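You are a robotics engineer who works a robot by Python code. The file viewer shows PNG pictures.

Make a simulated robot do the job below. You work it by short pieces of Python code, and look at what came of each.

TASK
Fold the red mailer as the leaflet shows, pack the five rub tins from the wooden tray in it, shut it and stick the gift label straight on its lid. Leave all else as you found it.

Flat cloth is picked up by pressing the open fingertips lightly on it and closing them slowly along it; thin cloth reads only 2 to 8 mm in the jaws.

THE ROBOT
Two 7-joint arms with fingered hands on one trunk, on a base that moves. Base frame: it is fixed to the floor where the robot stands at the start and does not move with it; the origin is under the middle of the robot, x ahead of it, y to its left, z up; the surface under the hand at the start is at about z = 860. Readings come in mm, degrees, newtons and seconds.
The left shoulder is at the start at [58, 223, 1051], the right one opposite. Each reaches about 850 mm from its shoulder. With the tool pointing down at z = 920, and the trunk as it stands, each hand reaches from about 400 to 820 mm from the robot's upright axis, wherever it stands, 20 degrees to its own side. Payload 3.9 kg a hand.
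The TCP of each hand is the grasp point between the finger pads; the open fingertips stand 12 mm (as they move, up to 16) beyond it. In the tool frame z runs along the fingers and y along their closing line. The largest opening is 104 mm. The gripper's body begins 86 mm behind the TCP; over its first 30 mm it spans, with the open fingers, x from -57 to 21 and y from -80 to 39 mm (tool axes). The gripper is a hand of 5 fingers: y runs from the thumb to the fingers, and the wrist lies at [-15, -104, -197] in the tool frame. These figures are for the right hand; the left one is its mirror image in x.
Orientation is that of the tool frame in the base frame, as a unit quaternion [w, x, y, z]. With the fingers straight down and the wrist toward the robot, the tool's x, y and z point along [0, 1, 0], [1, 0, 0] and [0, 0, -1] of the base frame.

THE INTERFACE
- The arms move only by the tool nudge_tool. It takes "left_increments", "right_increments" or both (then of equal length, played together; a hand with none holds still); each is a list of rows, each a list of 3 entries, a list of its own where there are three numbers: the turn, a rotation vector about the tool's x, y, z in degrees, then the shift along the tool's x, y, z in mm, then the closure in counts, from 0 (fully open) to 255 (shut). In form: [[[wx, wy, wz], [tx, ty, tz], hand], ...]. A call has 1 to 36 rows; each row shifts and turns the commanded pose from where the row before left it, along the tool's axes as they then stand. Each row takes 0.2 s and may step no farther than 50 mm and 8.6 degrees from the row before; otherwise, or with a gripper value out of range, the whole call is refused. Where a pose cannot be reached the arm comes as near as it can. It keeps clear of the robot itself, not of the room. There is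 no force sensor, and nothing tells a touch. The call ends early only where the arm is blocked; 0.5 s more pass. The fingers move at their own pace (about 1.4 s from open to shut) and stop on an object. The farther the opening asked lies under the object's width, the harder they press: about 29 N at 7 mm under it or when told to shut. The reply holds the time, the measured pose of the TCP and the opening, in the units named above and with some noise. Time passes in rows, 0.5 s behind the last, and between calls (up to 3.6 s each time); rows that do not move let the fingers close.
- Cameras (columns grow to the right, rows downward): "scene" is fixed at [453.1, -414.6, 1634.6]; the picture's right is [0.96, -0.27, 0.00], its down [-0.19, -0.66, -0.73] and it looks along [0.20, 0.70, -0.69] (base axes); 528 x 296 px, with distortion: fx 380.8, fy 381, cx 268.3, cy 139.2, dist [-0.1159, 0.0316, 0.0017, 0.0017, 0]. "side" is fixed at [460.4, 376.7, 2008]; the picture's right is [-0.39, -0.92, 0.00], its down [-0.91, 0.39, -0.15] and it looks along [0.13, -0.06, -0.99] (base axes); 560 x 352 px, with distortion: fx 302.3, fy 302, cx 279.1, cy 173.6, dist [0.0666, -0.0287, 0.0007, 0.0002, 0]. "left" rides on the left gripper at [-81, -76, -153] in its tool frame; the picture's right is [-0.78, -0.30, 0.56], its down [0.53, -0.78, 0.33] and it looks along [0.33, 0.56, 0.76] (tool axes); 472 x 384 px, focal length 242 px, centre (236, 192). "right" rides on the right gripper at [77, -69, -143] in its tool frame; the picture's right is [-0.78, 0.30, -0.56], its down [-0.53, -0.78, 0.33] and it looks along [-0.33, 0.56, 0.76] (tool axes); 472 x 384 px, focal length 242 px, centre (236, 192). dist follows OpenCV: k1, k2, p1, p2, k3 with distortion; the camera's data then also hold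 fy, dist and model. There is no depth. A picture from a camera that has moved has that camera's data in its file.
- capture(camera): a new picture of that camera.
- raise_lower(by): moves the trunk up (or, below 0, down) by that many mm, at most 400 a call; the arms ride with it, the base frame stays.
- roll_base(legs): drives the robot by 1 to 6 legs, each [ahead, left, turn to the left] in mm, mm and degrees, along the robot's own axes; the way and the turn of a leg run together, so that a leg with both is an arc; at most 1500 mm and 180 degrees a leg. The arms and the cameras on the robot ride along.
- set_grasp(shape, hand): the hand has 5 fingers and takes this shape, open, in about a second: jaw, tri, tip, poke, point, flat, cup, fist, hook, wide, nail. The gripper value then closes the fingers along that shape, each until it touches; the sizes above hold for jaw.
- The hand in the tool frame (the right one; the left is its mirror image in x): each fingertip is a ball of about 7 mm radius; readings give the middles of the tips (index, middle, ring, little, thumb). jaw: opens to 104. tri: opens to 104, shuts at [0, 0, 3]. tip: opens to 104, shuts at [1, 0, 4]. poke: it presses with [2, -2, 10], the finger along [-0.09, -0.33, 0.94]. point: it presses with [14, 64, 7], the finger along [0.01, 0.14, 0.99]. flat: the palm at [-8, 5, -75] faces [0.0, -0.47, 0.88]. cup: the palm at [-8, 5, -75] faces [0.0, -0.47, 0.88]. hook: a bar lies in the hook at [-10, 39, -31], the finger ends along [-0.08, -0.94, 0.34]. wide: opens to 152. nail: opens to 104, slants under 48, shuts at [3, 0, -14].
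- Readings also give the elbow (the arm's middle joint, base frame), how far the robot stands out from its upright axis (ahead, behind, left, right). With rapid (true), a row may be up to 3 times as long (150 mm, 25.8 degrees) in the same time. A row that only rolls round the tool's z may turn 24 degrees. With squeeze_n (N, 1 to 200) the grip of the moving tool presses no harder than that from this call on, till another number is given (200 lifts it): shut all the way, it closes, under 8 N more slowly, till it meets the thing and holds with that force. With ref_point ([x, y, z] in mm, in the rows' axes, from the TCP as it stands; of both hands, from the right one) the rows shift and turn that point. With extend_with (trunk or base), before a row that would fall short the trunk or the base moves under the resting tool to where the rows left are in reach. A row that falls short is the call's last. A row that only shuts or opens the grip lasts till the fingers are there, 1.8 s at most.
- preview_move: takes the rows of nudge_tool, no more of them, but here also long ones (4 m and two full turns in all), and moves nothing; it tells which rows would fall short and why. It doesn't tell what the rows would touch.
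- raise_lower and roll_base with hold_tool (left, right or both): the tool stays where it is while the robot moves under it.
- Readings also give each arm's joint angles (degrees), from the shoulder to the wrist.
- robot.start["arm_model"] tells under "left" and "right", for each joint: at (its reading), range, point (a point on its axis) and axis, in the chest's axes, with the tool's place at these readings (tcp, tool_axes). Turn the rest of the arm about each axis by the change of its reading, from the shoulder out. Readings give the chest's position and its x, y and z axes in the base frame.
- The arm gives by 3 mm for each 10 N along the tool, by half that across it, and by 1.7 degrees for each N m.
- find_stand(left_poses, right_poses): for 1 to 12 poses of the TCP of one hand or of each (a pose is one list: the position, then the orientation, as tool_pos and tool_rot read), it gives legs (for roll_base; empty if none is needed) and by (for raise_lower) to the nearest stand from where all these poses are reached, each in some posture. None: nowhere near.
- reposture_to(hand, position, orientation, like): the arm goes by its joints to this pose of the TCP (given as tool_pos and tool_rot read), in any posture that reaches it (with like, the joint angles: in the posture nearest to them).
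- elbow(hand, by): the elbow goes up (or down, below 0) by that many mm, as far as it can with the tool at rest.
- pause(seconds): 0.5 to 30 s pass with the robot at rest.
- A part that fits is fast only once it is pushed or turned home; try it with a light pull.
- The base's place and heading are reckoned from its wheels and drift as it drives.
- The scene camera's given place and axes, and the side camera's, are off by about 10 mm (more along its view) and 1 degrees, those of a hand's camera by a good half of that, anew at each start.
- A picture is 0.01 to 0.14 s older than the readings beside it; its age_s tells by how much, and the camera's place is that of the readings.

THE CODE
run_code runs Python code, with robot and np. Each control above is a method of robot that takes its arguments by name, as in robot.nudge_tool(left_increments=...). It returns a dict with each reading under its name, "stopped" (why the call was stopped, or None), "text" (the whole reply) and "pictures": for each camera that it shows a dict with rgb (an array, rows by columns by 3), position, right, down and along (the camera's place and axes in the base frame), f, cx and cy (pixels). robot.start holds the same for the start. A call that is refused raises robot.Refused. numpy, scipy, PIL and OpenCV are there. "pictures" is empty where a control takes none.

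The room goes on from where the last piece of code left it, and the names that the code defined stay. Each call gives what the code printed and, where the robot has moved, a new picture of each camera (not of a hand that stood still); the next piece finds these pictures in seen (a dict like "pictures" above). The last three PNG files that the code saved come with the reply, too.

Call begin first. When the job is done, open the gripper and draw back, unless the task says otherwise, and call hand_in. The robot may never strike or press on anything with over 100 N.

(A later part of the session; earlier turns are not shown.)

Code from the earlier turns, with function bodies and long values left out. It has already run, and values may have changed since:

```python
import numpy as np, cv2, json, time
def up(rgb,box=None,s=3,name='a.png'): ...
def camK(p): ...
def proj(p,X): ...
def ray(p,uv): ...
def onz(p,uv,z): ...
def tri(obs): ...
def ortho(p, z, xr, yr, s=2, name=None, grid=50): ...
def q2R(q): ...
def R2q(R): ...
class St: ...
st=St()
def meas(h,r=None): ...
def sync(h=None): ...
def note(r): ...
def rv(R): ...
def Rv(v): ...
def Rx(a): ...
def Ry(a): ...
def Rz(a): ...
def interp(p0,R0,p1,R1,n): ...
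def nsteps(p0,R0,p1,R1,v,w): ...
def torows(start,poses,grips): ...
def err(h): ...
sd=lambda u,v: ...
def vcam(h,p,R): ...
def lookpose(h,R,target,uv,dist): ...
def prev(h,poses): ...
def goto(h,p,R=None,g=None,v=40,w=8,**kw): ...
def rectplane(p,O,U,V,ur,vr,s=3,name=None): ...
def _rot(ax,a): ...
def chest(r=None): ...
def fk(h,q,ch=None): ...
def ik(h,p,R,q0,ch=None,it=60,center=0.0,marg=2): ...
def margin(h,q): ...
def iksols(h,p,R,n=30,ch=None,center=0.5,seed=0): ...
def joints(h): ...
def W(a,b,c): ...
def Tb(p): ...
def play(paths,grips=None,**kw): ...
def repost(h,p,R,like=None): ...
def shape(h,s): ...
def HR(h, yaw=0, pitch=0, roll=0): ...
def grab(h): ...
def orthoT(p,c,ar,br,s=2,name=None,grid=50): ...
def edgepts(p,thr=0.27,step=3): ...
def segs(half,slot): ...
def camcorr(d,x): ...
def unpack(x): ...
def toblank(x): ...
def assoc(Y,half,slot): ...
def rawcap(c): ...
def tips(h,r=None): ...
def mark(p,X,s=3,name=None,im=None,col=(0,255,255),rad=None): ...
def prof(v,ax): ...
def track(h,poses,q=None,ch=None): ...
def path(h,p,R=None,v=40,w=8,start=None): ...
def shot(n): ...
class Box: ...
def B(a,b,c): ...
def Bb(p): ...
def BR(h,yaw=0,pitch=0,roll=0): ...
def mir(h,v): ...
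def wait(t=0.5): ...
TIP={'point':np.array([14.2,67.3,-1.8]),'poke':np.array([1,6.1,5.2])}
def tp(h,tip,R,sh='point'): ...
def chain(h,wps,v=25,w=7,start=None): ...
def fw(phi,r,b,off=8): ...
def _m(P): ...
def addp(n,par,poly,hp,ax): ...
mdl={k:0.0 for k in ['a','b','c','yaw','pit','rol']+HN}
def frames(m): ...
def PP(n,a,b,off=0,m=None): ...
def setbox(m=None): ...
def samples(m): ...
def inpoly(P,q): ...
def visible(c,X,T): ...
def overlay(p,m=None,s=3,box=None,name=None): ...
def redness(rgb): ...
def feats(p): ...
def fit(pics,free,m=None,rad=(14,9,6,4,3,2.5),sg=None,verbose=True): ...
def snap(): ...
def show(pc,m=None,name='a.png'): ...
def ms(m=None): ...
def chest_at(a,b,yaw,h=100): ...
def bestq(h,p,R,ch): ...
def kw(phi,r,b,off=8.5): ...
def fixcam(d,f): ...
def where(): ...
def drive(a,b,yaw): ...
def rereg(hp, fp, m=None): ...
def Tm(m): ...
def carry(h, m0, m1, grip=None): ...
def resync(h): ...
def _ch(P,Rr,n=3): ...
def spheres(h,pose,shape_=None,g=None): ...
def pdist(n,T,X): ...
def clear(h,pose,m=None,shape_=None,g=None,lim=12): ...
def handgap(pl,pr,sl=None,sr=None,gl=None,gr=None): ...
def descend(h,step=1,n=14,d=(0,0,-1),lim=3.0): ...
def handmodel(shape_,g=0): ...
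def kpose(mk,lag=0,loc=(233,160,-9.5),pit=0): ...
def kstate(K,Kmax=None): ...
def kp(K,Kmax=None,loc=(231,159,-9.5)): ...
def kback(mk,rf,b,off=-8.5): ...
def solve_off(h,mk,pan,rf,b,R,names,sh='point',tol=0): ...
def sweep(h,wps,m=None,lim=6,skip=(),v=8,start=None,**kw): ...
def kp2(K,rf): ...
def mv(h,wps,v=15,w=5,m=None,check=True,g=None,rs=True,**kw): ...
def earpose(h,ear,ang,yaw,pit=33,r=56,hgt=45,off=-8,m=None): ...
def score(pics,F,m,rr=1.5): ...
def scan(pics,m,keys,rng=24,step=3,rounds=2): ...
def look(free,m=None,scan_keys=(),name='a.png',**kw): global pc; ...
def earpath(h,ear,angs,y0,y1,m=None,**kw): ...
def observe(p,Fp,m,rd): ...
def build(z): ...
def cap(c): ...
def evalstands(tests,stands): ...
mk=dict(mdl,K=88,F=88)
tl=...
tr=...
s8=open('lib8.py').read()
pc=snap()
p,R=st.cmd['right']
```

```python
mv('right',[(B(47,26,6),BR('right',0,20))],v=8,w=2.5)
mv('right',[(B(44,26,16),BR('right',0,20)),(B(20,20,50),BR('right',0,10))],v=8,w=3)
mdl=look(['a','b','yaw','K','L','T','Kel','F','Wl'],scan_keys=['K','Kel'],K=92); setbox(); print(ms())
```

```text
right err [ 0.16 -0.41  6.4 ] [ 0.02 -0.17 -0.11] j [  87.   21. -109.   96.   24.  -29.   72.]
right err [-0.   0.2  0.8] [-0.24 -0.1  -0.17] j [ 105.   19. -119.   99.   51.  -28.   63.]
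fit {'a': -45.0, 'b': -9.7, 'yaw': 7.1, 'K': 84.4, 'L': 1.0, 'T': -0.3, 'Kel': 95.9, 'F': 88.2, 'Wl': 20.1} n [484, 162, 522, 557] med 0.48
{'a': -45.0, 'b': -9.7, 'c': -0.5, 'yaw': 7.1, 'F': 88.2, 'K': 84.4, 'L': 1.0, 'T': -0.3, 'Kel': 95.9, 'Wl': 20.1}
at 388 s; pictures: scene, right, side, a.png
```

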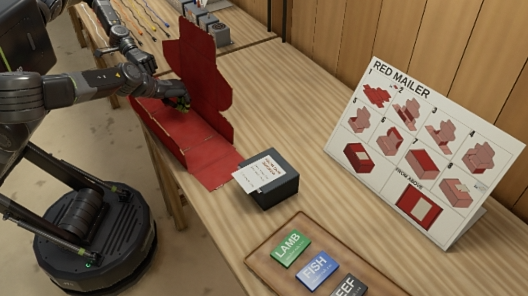

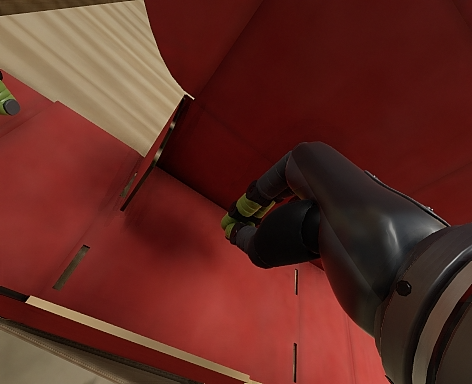

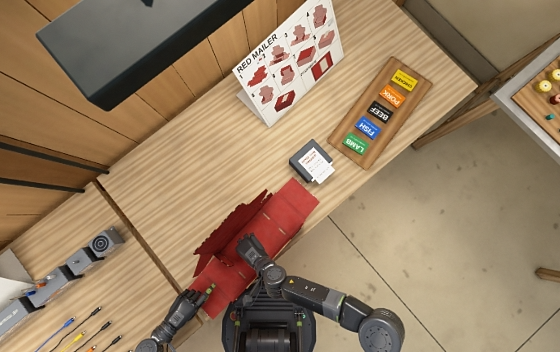

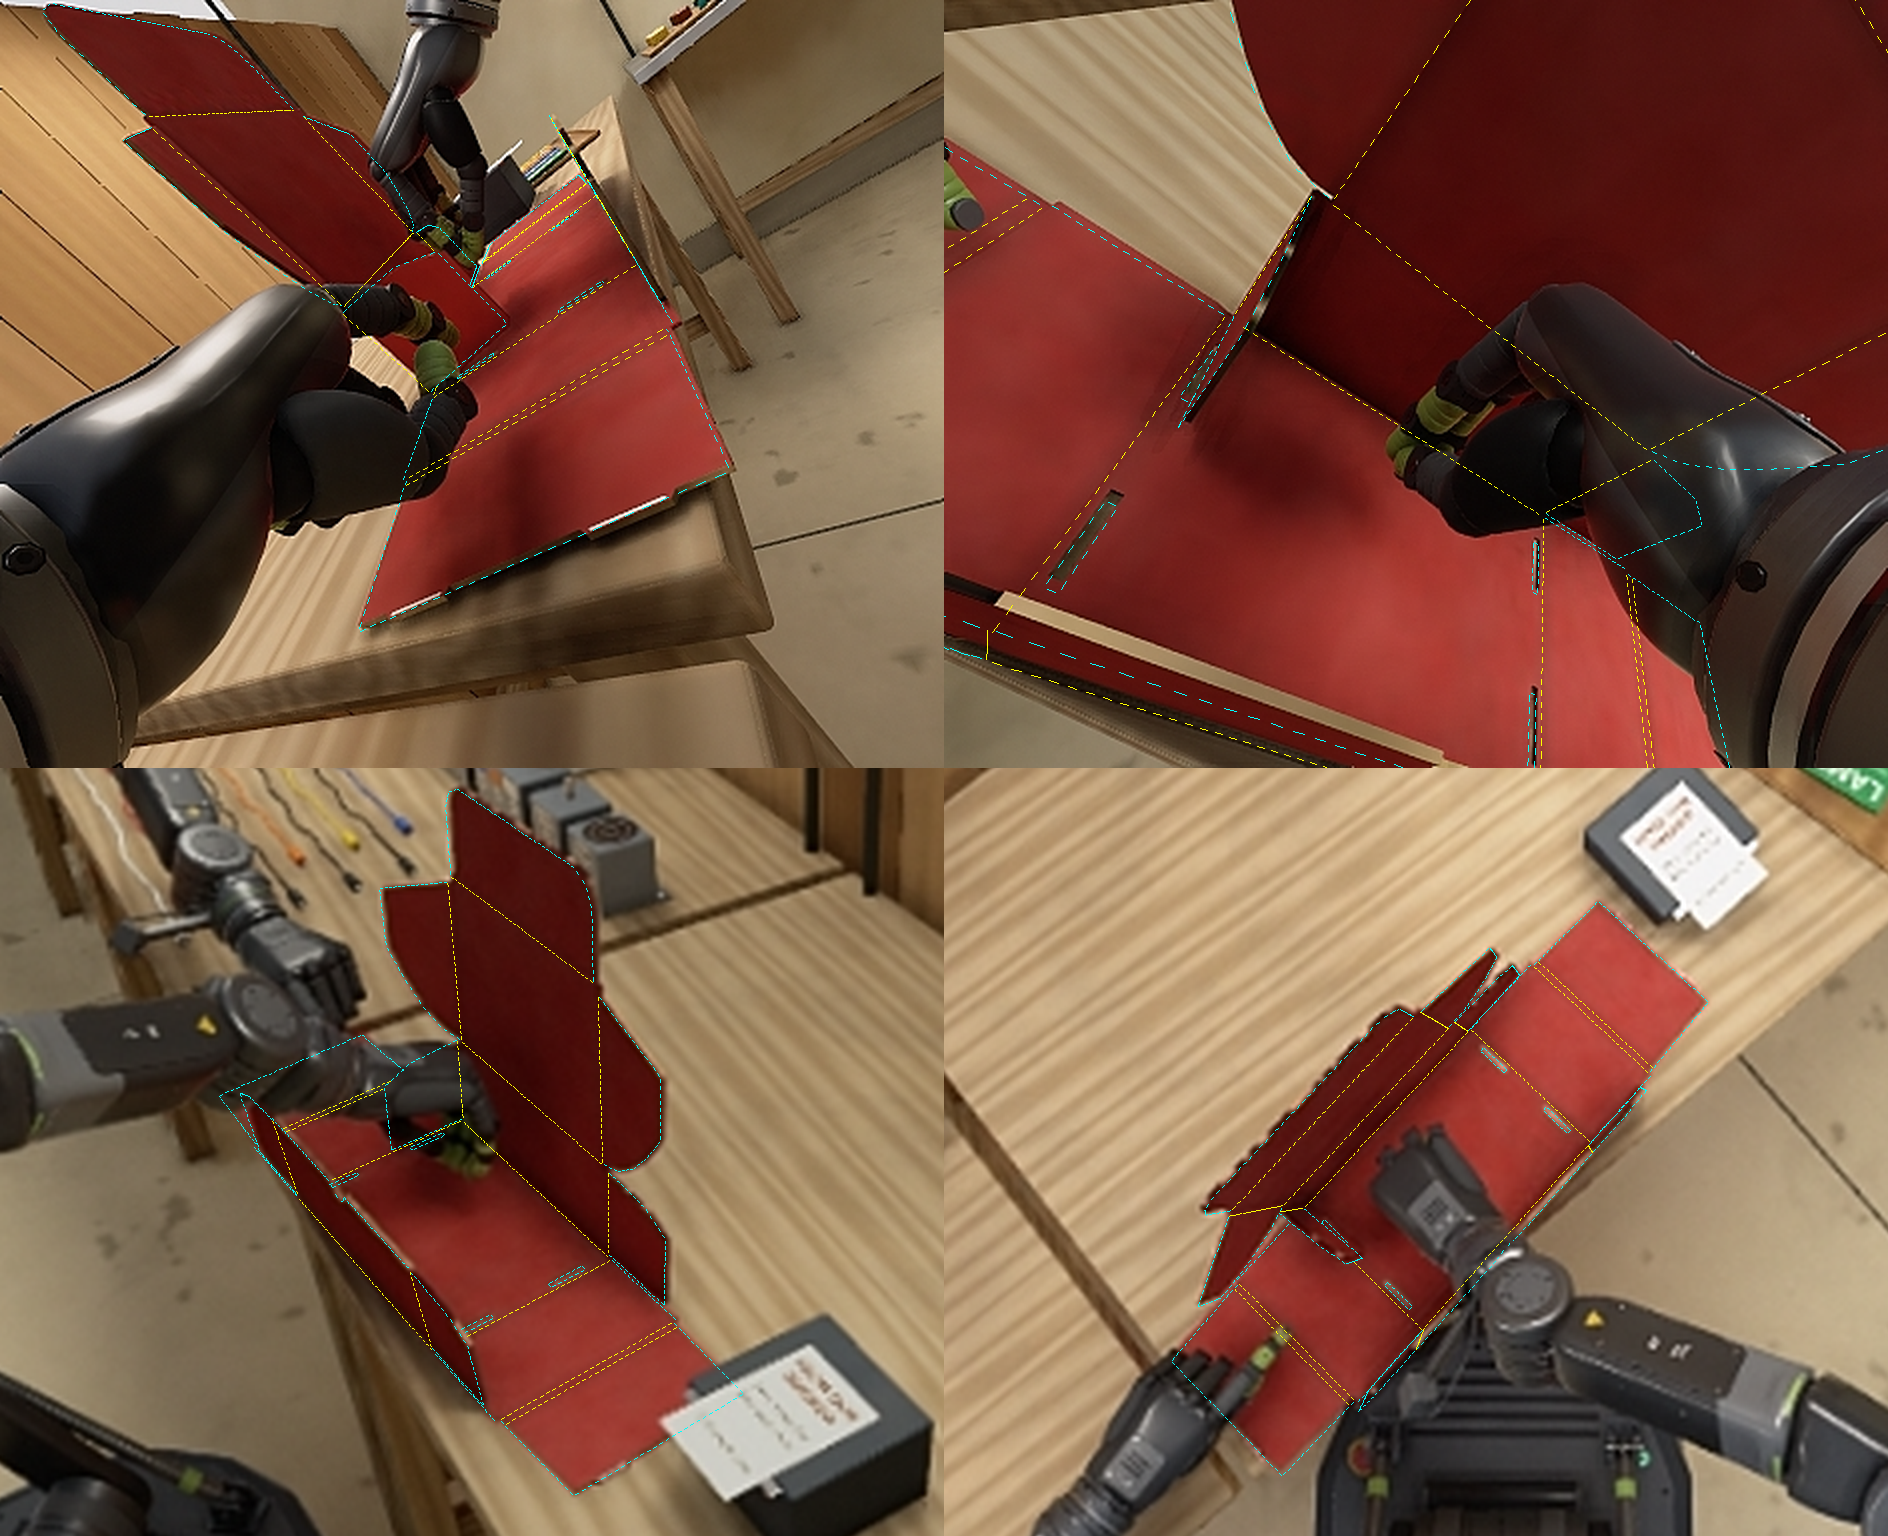

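```python
w0=where(); print(w0)
for tgt in [(-600,100,-10),(-600,150,-15),(-600,50,-5)]:
    q={h:joints(h) for h in ['left','right']}
    for t in np.linspace(0,1,7)[1:]:
        s_=w0*(1-t)+np.array(tgt)*t; ch=chest_at(*s_); o=[]
        for h in q:
            q[h],a,b=ik(h,*st.cmd[h],q[h],ch,center=.3,it=30); o.append((round(a,1),round(margin(h,q[h])),round(q[h][3])))
        print(tgt,round(t,2),o)
tests=[('left',earpose('left','Fel',a,y,hgt=38)[0]) for a,y in [(-15,65),(60,84),(130,100)]]+[('right',(B(-36,25,8),BR('right',0,0)))]
evalstands(tests,[(-600,100,-10),(-600,150,-15),(-600,50,-5),(-570,100,-15),(-620,100,-10),(-600,100,0)])
```

```text
[-450.64  294.86  -40.5 ]
(-600, 100, -10) 0.17 [(np.float64(0.0), 13, 131), (np.float64(0.0), 44, 100)]
(-600, 100, -10) 0.33 [(np.float64(0.0), 21, 123), (np.float64(0.0), 44, 100)]
(-600, 100, -10) 0.5 [(np.float64(0.0), 29, 115), (np.float64(0.0), 45, 99)]
(-600, 100, -10) 0.67 [(np.float64(0.0), 38, 106), (np.float64(0.0), 44, 97)]
(-600, 100, -10) 0.83 [(np.float64(0.0), 49, 95), (np.float64(0.0), 43, 95)]
(-600, 100, -10) 1.0 [(np.float64(0.0), 62, 82), (np.float64(0.0), 42, 92)]
(-600, 150, -15) 0.17 [(np.float64(0.0), 13, 131), (np.float64(0.1), 45, 99)]
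(-600, 150, -15) 0.33 [(np.float64(0.0), 20, 124), (np.float64(0.0), 46, 98)]
(-600, 150, -15) 0.5 [(np.float64(0.0), 27, 117), (np.float64(0.0), 45, 96)]
(-600, 150, -15) 0.67 [(np.float64(0.0), 35, 109), (np.float64(0.0), 44, 94)]
(-600, 150, -15) 0.83 [(np.float64(0.0), 44, 100), (np.float64(0.0), 43, 92)]
(-600, 150, -15) 1.0 [(np.float64(0.0), 54, 90), (np.float64(0.0), 42, 89)]
(-600, 50, -5) 0.17 [(np.float64(0.0), 14, 130), (np.float64(0.0), 43, 101)]
(-600, 50, -5) 0.33 [(np.float64(0.0), 22, 122), (np.float64(0.0), 42, 102)]
(-600, 50, -5) 0.5 [(np.float64(0.0), 31, 113), (np.float64(0.0), 43, 101)]
(-600, 50, -5) 0.67 [(np.float64(0.0), 42, 102), (np.float64(0.0), 43, 99)]
(-600, 50, -5) 0.83 [(np.float64(0.0), 55, 89), (np.float64(0.0), 42, 97)]
(-600, 50, -5) 1.0 [(np.float64(0.0), 57, 73), (np.float64(0.0), 42, 93)]
(-600, 100, -10) [(19, 125), (49, 95), (44, 74), (42, 97)]
(-600, 150, -15) [(15, 129), (44, 100), (50, 79), (45, 94)]
(-600, 50, -5) [(24, 120), (52, 88), (38, 68), (39, 97)]
(-570, 100, -15) [(11, 133), (39, 105), (50, 88), (41, 99)]
(-620, 100, -10) [(23, 121), (54, 90), (42, 68), (43, 92)]
(-600, 100, 0) [(26, 118), (56, 86), (40, 61), (38, 106)]
at 388 s; pictures: none, as the robot has not moved
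```

```python
def drive2(a,b,yaw,hold=None,n=2):
    w=where(); legs=[]; tgt=np.array([a,b,yaw],float); cur=w.copy()
    for i in range(1,n+1):
        nx=w+(tgt-w)*i/n; d=Rz(-cur[2])[:2,:2]@(nx[:2]-cur[:2])
        if np.linalg.norm(d)>1: legs.append([float(d[0]),float(d[1]),0])
        if abs(nx[2]-cur[2])>.3: legs.append([0,0,float(nx[2]-cur[2])])
        cur=nx
    kw={} if hold is None else dict(hold_tool=hold)
    r=note(robot.roll_base(legs=legs,**kw)); sync(); print('stand',where(),[l for l in r['text'].split('\n') if not l.startswith(('time_s','left_','right_','trunk travel','robot x','stands out','chest '))])
    for h in ['left','right']: resync(h)
print(Bb(meas('left')[0]),Bb(meas('right')[0]))
drive2(-600,100,-8,'both',2)
print(Bb(meas('left')[0]),Bb(meas('right')[0]),joints('left'),joints('right'),chest()[0])
pc=snap(); mdl=rereg([pc['left'],pc['right']],[pc['scene'],pc['side']]); setbox()
mdl=look(['a','b','yaw','K','L','T','Kel','F','Wl']); setbox(); print(ms())
```

```text
[ 22.06 242.37  14.2 ] [20.04 20.14 50.8 ]
stand [-596.26   96.4    -8.  ] []
[ 20.15 240.61  14.9 ] [18.52 17.54 50.3 ] [ 44.3  51.7 -47.1  79.8 -49.8  53.5 101. ] [ 102.    19.4 -116.5   93.5   45.6  -48.9   85.1] [-170.6  446.3 1165.6]
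fit {'a': -45.3, 'b': -13.0, 'yaw': 7.0} n [463, 165] med 0.53
fit {'a': -44.2, 'b': -10.6, 'yaw': 6.8} n [541, 591] med 0.32
fix [-2.49  2.97  0.01]
fit {'a': -45.3, 'b': -13.0, 'yaw': 7.1, 'K': 85.2, 'L': 0.0, 'T': -0.6, 'Kel': 95.9, 'F': 89.9, 'Wl': 19.3} n [443, 173, 535, 585] med 0.49
{'a': -45.3, 'b': -13.0, 'c': -0.5, 'yaw': 7.1, 'F': 89.9, 'K': 85.2, 'T': -0.6, 'Kel': 95.9, 'Wl': 19.3}
at 401 s; pictures: scene, right, left, side, a.png
```

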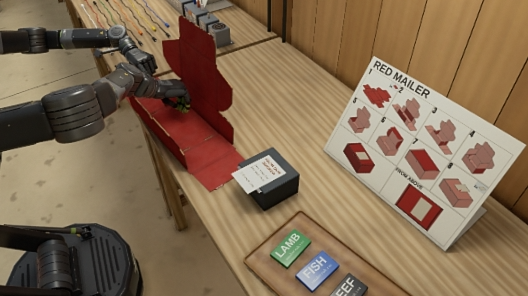

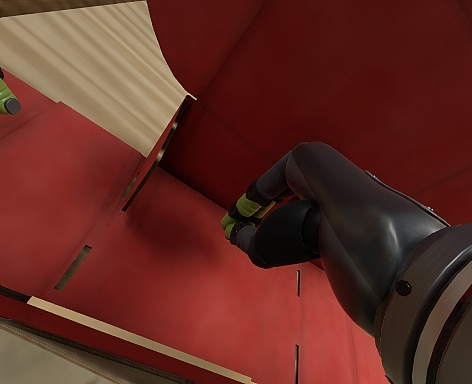

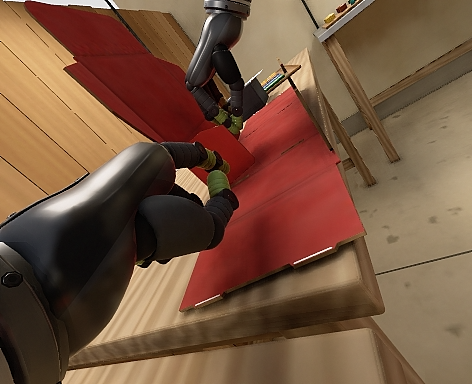

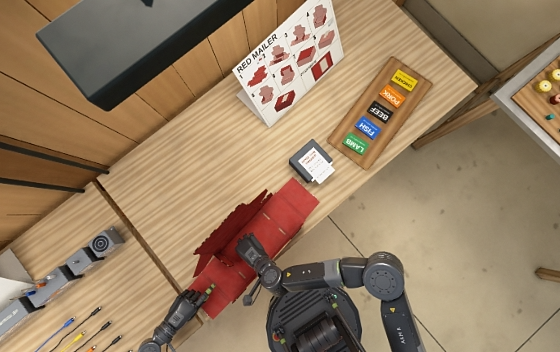

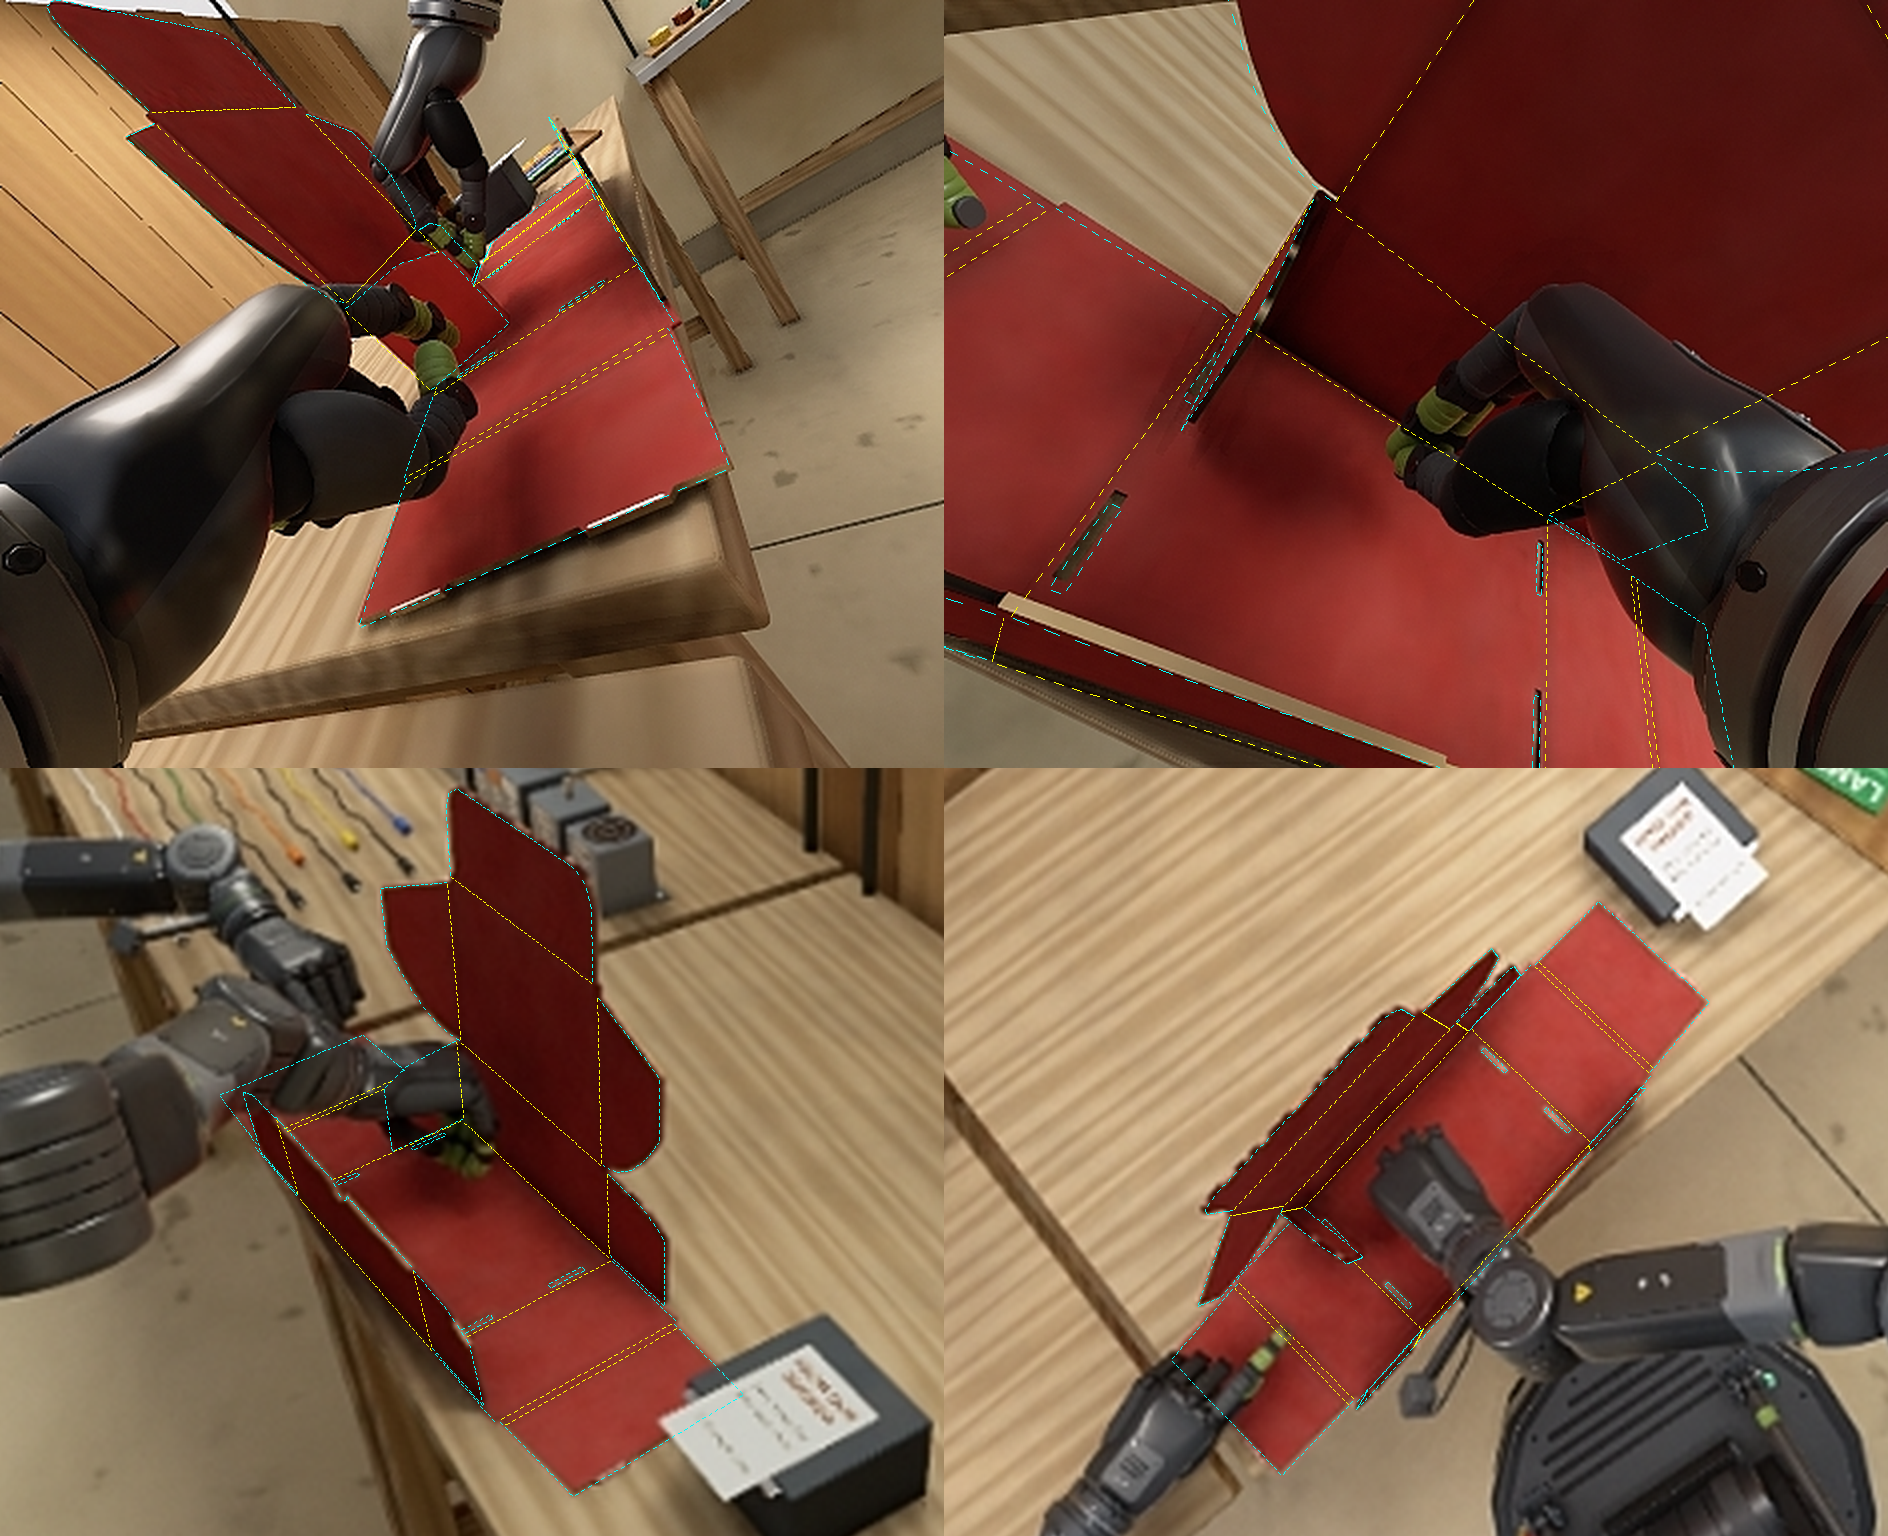

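```python
for a in [-28,-31,-34,-37]:
    for pit in [0,5]:
        print(a,pit,clear('right',(B(a,30,11),BR('right',0,pit)),dict(mdl,F=88),lim=6))
mF=dict(mdl,F=87)
angs=[-25,-10,0,20,40,60,80,100,120,132]
for a in angs:
    po,mk=earpose('left','Fel',a,70+30*np.clip(a,0,130)/130,hgt=38,m=mF)
    print(a,Bb(po[0]+po[1]@mir('left',TIP['point'])),clear('left',po,dict(mk,Fel=max(a,0)),lim=8),handgap(po,(B(-34,30,11),BR('right',0,0))))
```

```text
-28 0 {'base': (-0.9, 19), 'table': (2.0, 19)}
-28 5 {'base': (-1.1, 9), 'F': (-0.3, 1), 'table': (1.8, 9)}
-31 0 {'base': (-0.9, 19), 'F': (3.8, 1), 'table': (2.0, 19)}
-31 5 {'base': (-1.1, 9), 'F': (-3.2, 1), 'table': (1.8, 9)}
-34 0 {'base': (-0.9, 19), 'F': (0.8, 2), 'table': (2.0, 19)}
-34 5 {'base': (-1.1, 9), 'F': (-6.1, 1), 'table': (1.8, 9)}
-37 0 {'base': (-0.9, 19), 'F': (-2.2, 2), 'table': (2.0, 19)}
-37 5 {'base': (-1.1, 9), 'F': (-8.8, 1), 'table': (1.8, 9)}
-25 [-107.86  154.37   35.83] {} 99.1
-10 [-94.57 160.76  36.53] {} 102.4
0 [-84.98 163.    37.03] {'Fel': (-0.4, 9)} 104.2
20 [-65.37 162.36  38.06] {'Fel': (-0.4, 9)} 108.0
40 [-47.16 155.04  39.01] {'Fel': (-0.4, 9)} 105.8
60 [-32.55 141.93  39.78] {'Fel': (-0.4, 9)} 89.9
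80 [-23.3  124.6   40.26] {'Fel': (-0.4, 9)} 71.5
100 [-20.53 105.15  40.41] {'Fel': (-0.4, 9)} 51.9
120 [-24.56  85.93  40.2 ] {'Fel': (-0.4, 9)} 33.4
132 [-30.08  75.47  39.91] {'Fel': (-0.4, 9)} 24.7
at 401 s; pictures: none, as the robot has not moved
```

```python
R_=BR('right',0,0)
w_=[(B(-25,30,45),R_),(B(-32,30,18),R_)]
print(sweep('right',w_))
mv('right',w_,v=12,w=3)
mv('right',[(B(-32,30,6.5),R_)],v=4)
p0=earpose('left','Fel',-25,70,hgt=38,m=mdl)[0]
pl,Rl=st.cmd['left']
w_=[(pl+[0,0,75],Rl),(p0[0]+[0,0,90],p0[1]),p0]
print(sweep('left',w_,lim=15))
mv('left',w_,v=22,w=5)
mdl=look(['a','b','yaw','K','Kel','F','Fel']); setbox(); print(ms(),Bb(tips('left'))[0])
```

```text
{'F': (0.4, 2, 9)}
right err [ 0.03 -0.01 -0.1 ] [-0.06 -0.1  -0.03] j [ 103.   19. -118.   98.   55.  -52.   82.]
right err [ 0.83 -0.51  6.5 ] [ 0.17 -0.38  0.06] j [ 102.   19. -118.   97.   54.  -52.   83.]
{}
left err [ 0.11  0.28 -1.42] [0.07 0.04 0.05] j [ 39.  69. -68. 120. -88.   6. 147.]
fit {'a': -45.8, 'b': -15.7, 'yaw': 6.8, 'K': 85.1, 'Kel': 93.2, 'F': 88.3, 'Fel': -0.2} n [293, 253, 524, 604] med 0.5
{'a': -45.8, 'b': -15.7, 'c': -0.5, 'yaw': 6.8, 'F': 88.3, 'K': 85.1, 'T': -0.6, 'Fel': -0.2, 'Kel': 93.2, 'Wl': 19.3} [-105.43  157.5    35.67]
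at 408 s; pictures: scene, right, left, side, a.png
```

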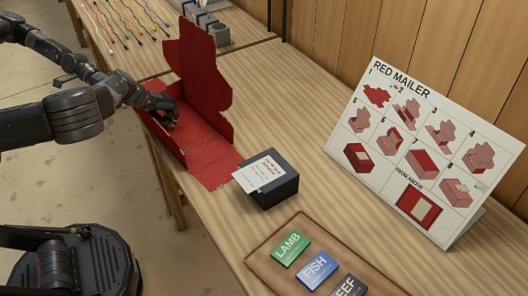

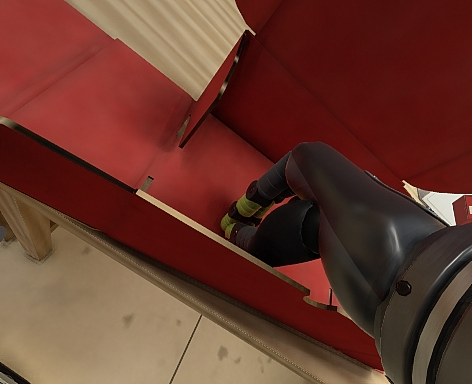

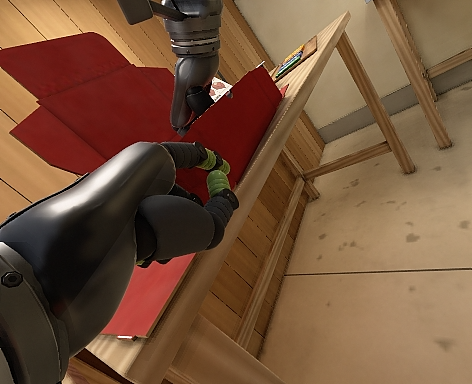

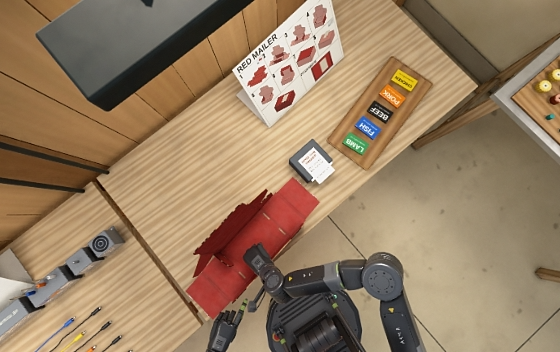

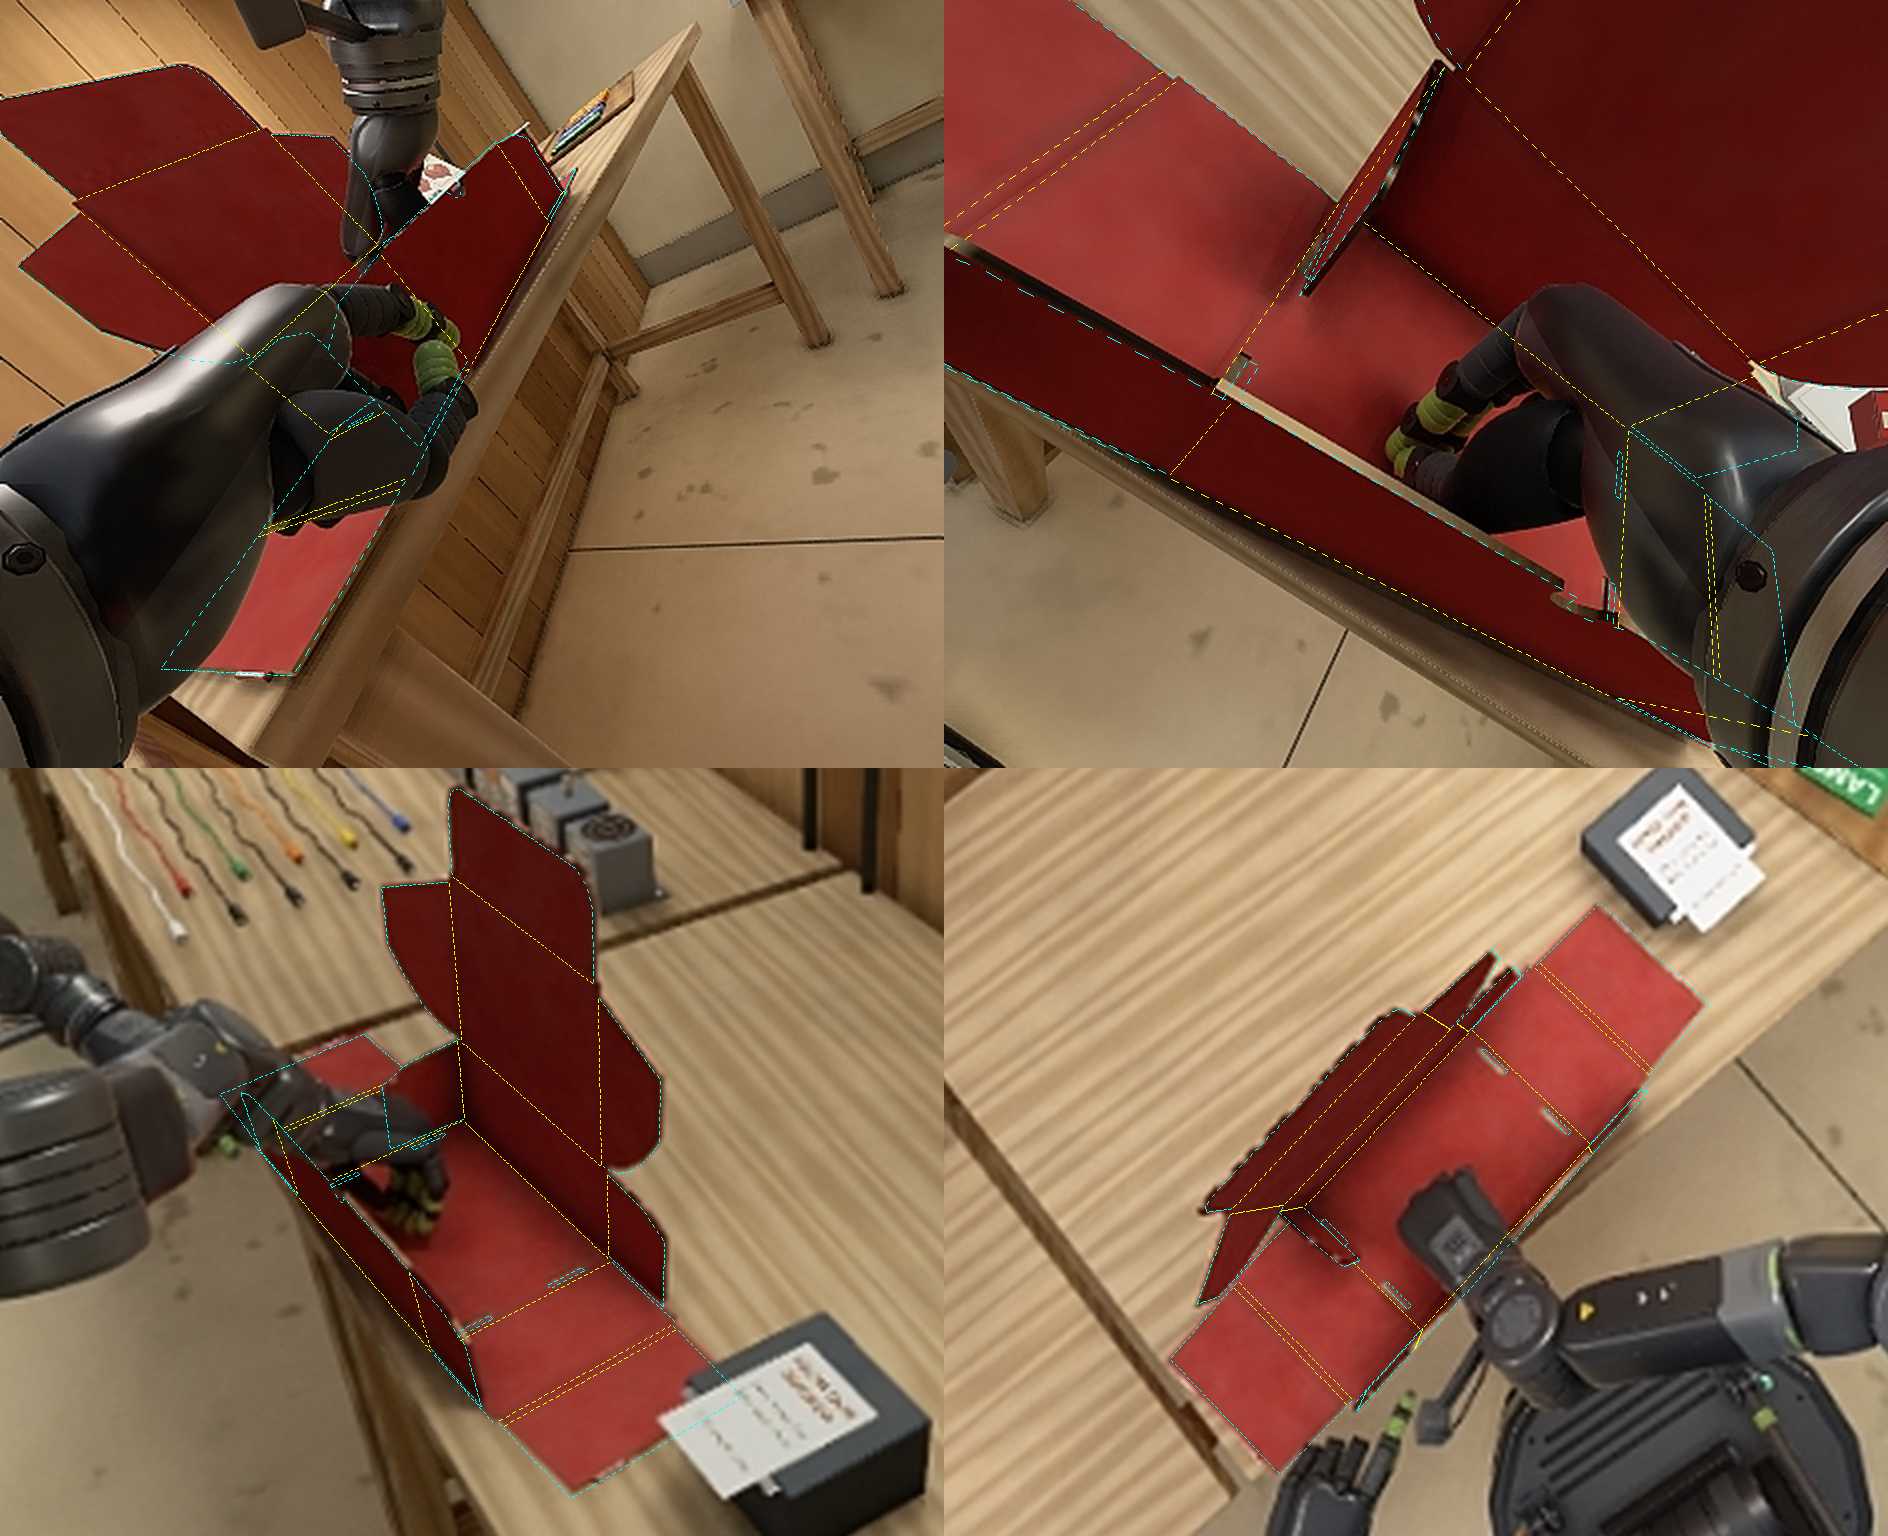

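```python
p,R=st.cmd['right']
mv('right',[(p,BR('right',0,3))],w=1)
mdl=look(['F','Fel'],name=None); print(ms())
mv('left',earpath('left','Fel',[-15,-5,5,15,25,35,45],70,100,m=mdl,hgt=38),v=8,w=3)
mdl=look(['a','b','yaw','F','Fel'],scan_keys=['Fel'],Fel=42); print(ms(),Bb(tips('left'))[0])
```

```text
right err [ 0.33 -0.71  6.  ] [ 0.36 -0.07  0.13] j [ 100.   20. -118.   99.   48.  -52.   87.]
fit {'F': 89.2, 'Fel': 1.3} n [304, 231, 514, 592] med 0.5
{'a': -45.8, 'b': -15.7, 'c': -0.5, 'yaw': 6.8, 'F': 89.2, 'K': 85.1, 'T': -0.6, 'Fel': 1.3, 'Kel': 93.2, 'Wl': 19.3}
left err [ 0.93 -1.16  0.07] [-0.2   0.13 -0.2 ] j [ 36.  55. -48.  98. -58.  36. 111.]
fit {'a': -45.3, 'b': -14.9, 'yaw': 7.0, 'F': 90.5, 'Fel': 53.4} n [219, 241, 515, 587] med 0.46
{'a': -45.3, 'b': -14.9, 'c': -0.5, 'yaw': 7.0, 'F': 90.5, 'K': 85.1, 'T': -0.6, 'Fel': 53.4, 'Kel': 93.2, 'Wl': 19.3} [-40.8  151.77  37.88]
at 412 s; pictures: scene, left, side, a.png
```

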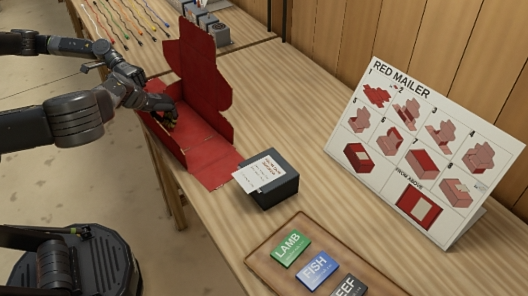

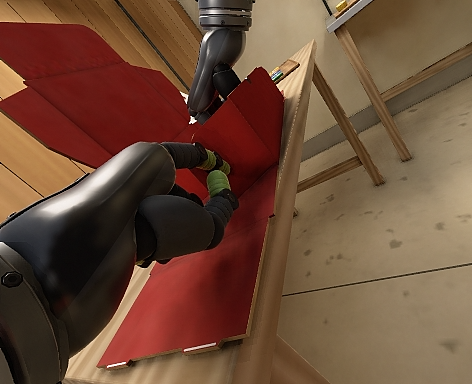

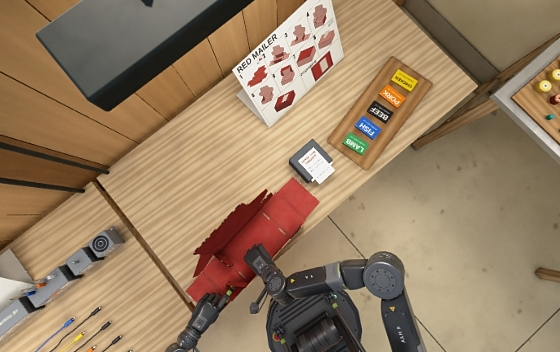

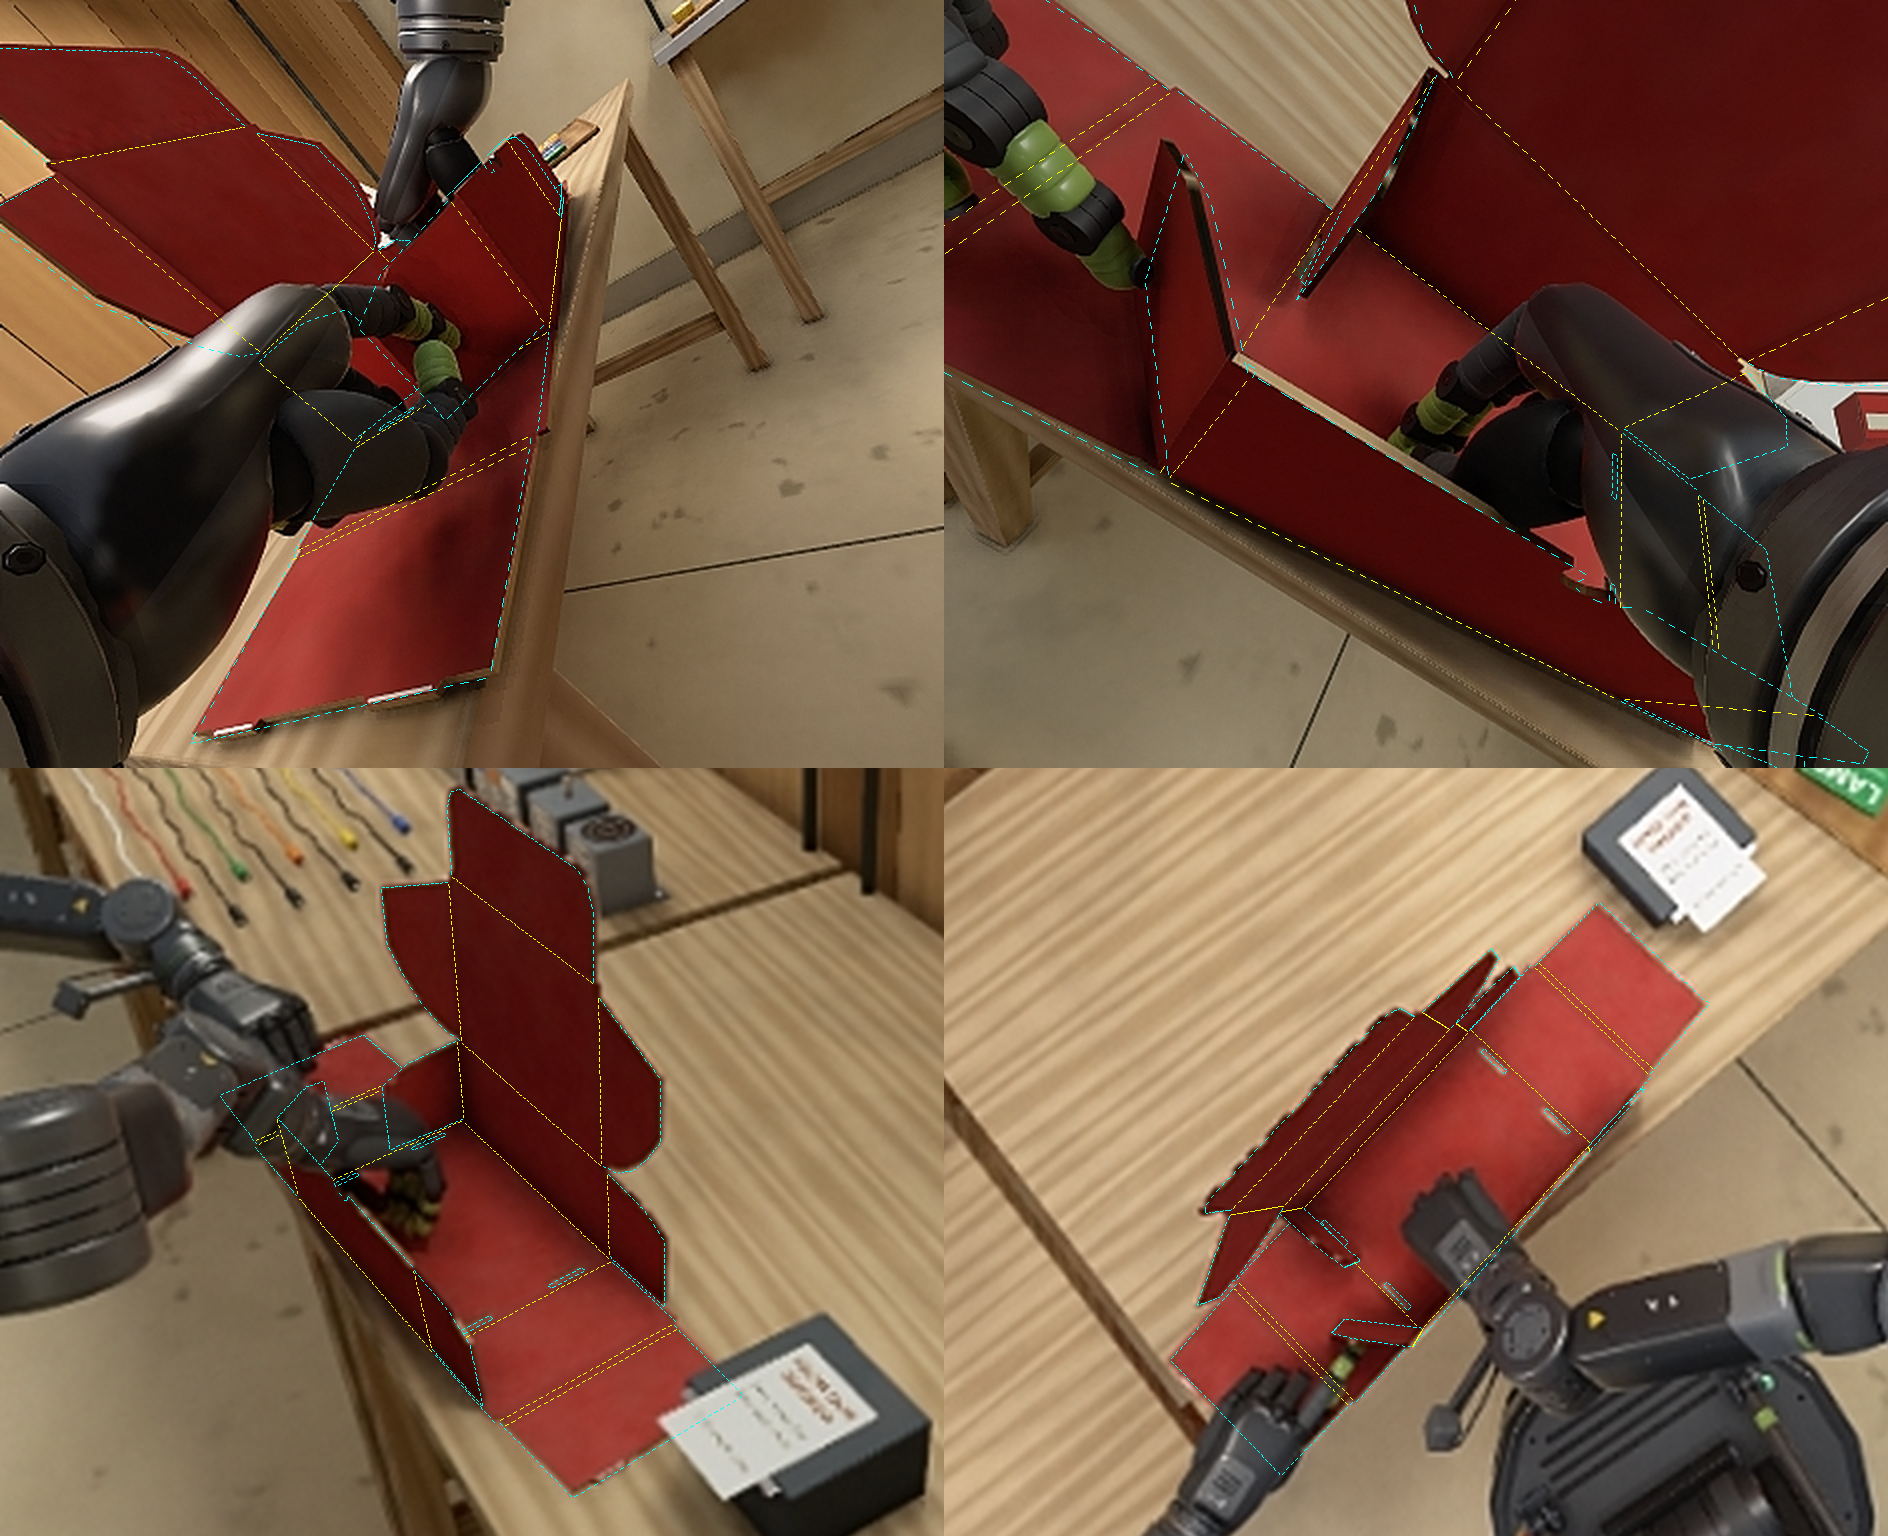

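```python
setbox()
p,R=st.cmd['right']
mv('right',[(p,BR('right',0,5))],w=1)
mF=dict(mdl,F=88.5)
mv('left',earpath('left','Fel',[55,65,75,85,95,105,115,124],70,100,m=mF,hgt=38),v=8,w=3)
mdl=look(['a','b','yaw','F','Fel'],scan_keys=['Fel'],Fel=126); print(ms(),Bb(tips('left'))[0])
```

```text
right err [ 0.43 -0.01  5.2 ] [ 0.42 -0.05 -0.12] j [  99.   20. -118.  100.   44.  -53.   89.]
left err [ 0.63  0.12 -1.11] [-0.18  0.03 -0.39] j [ 52.  36. -52.  72. -56.  60. 101.]
fit {'a': -44.5, 'b': -11.9, 'yaw': 6.6, 'F': 89.3, 'Fel': 136.5} n [145, 214, 469, 572] med 0.5
{'a': -44.5, 'b': -11.9, 'c': -0.5, 'yaw': 6.6, 'F': 89.3, 'K': 85.1, 'T': -0.6, 'Fel': 136.5, 'Kel': 93.2, 'Wl': 19.3} [-24.64  82.62  36.42]
at 417 s; pictures: scene, left, side, a.png
```

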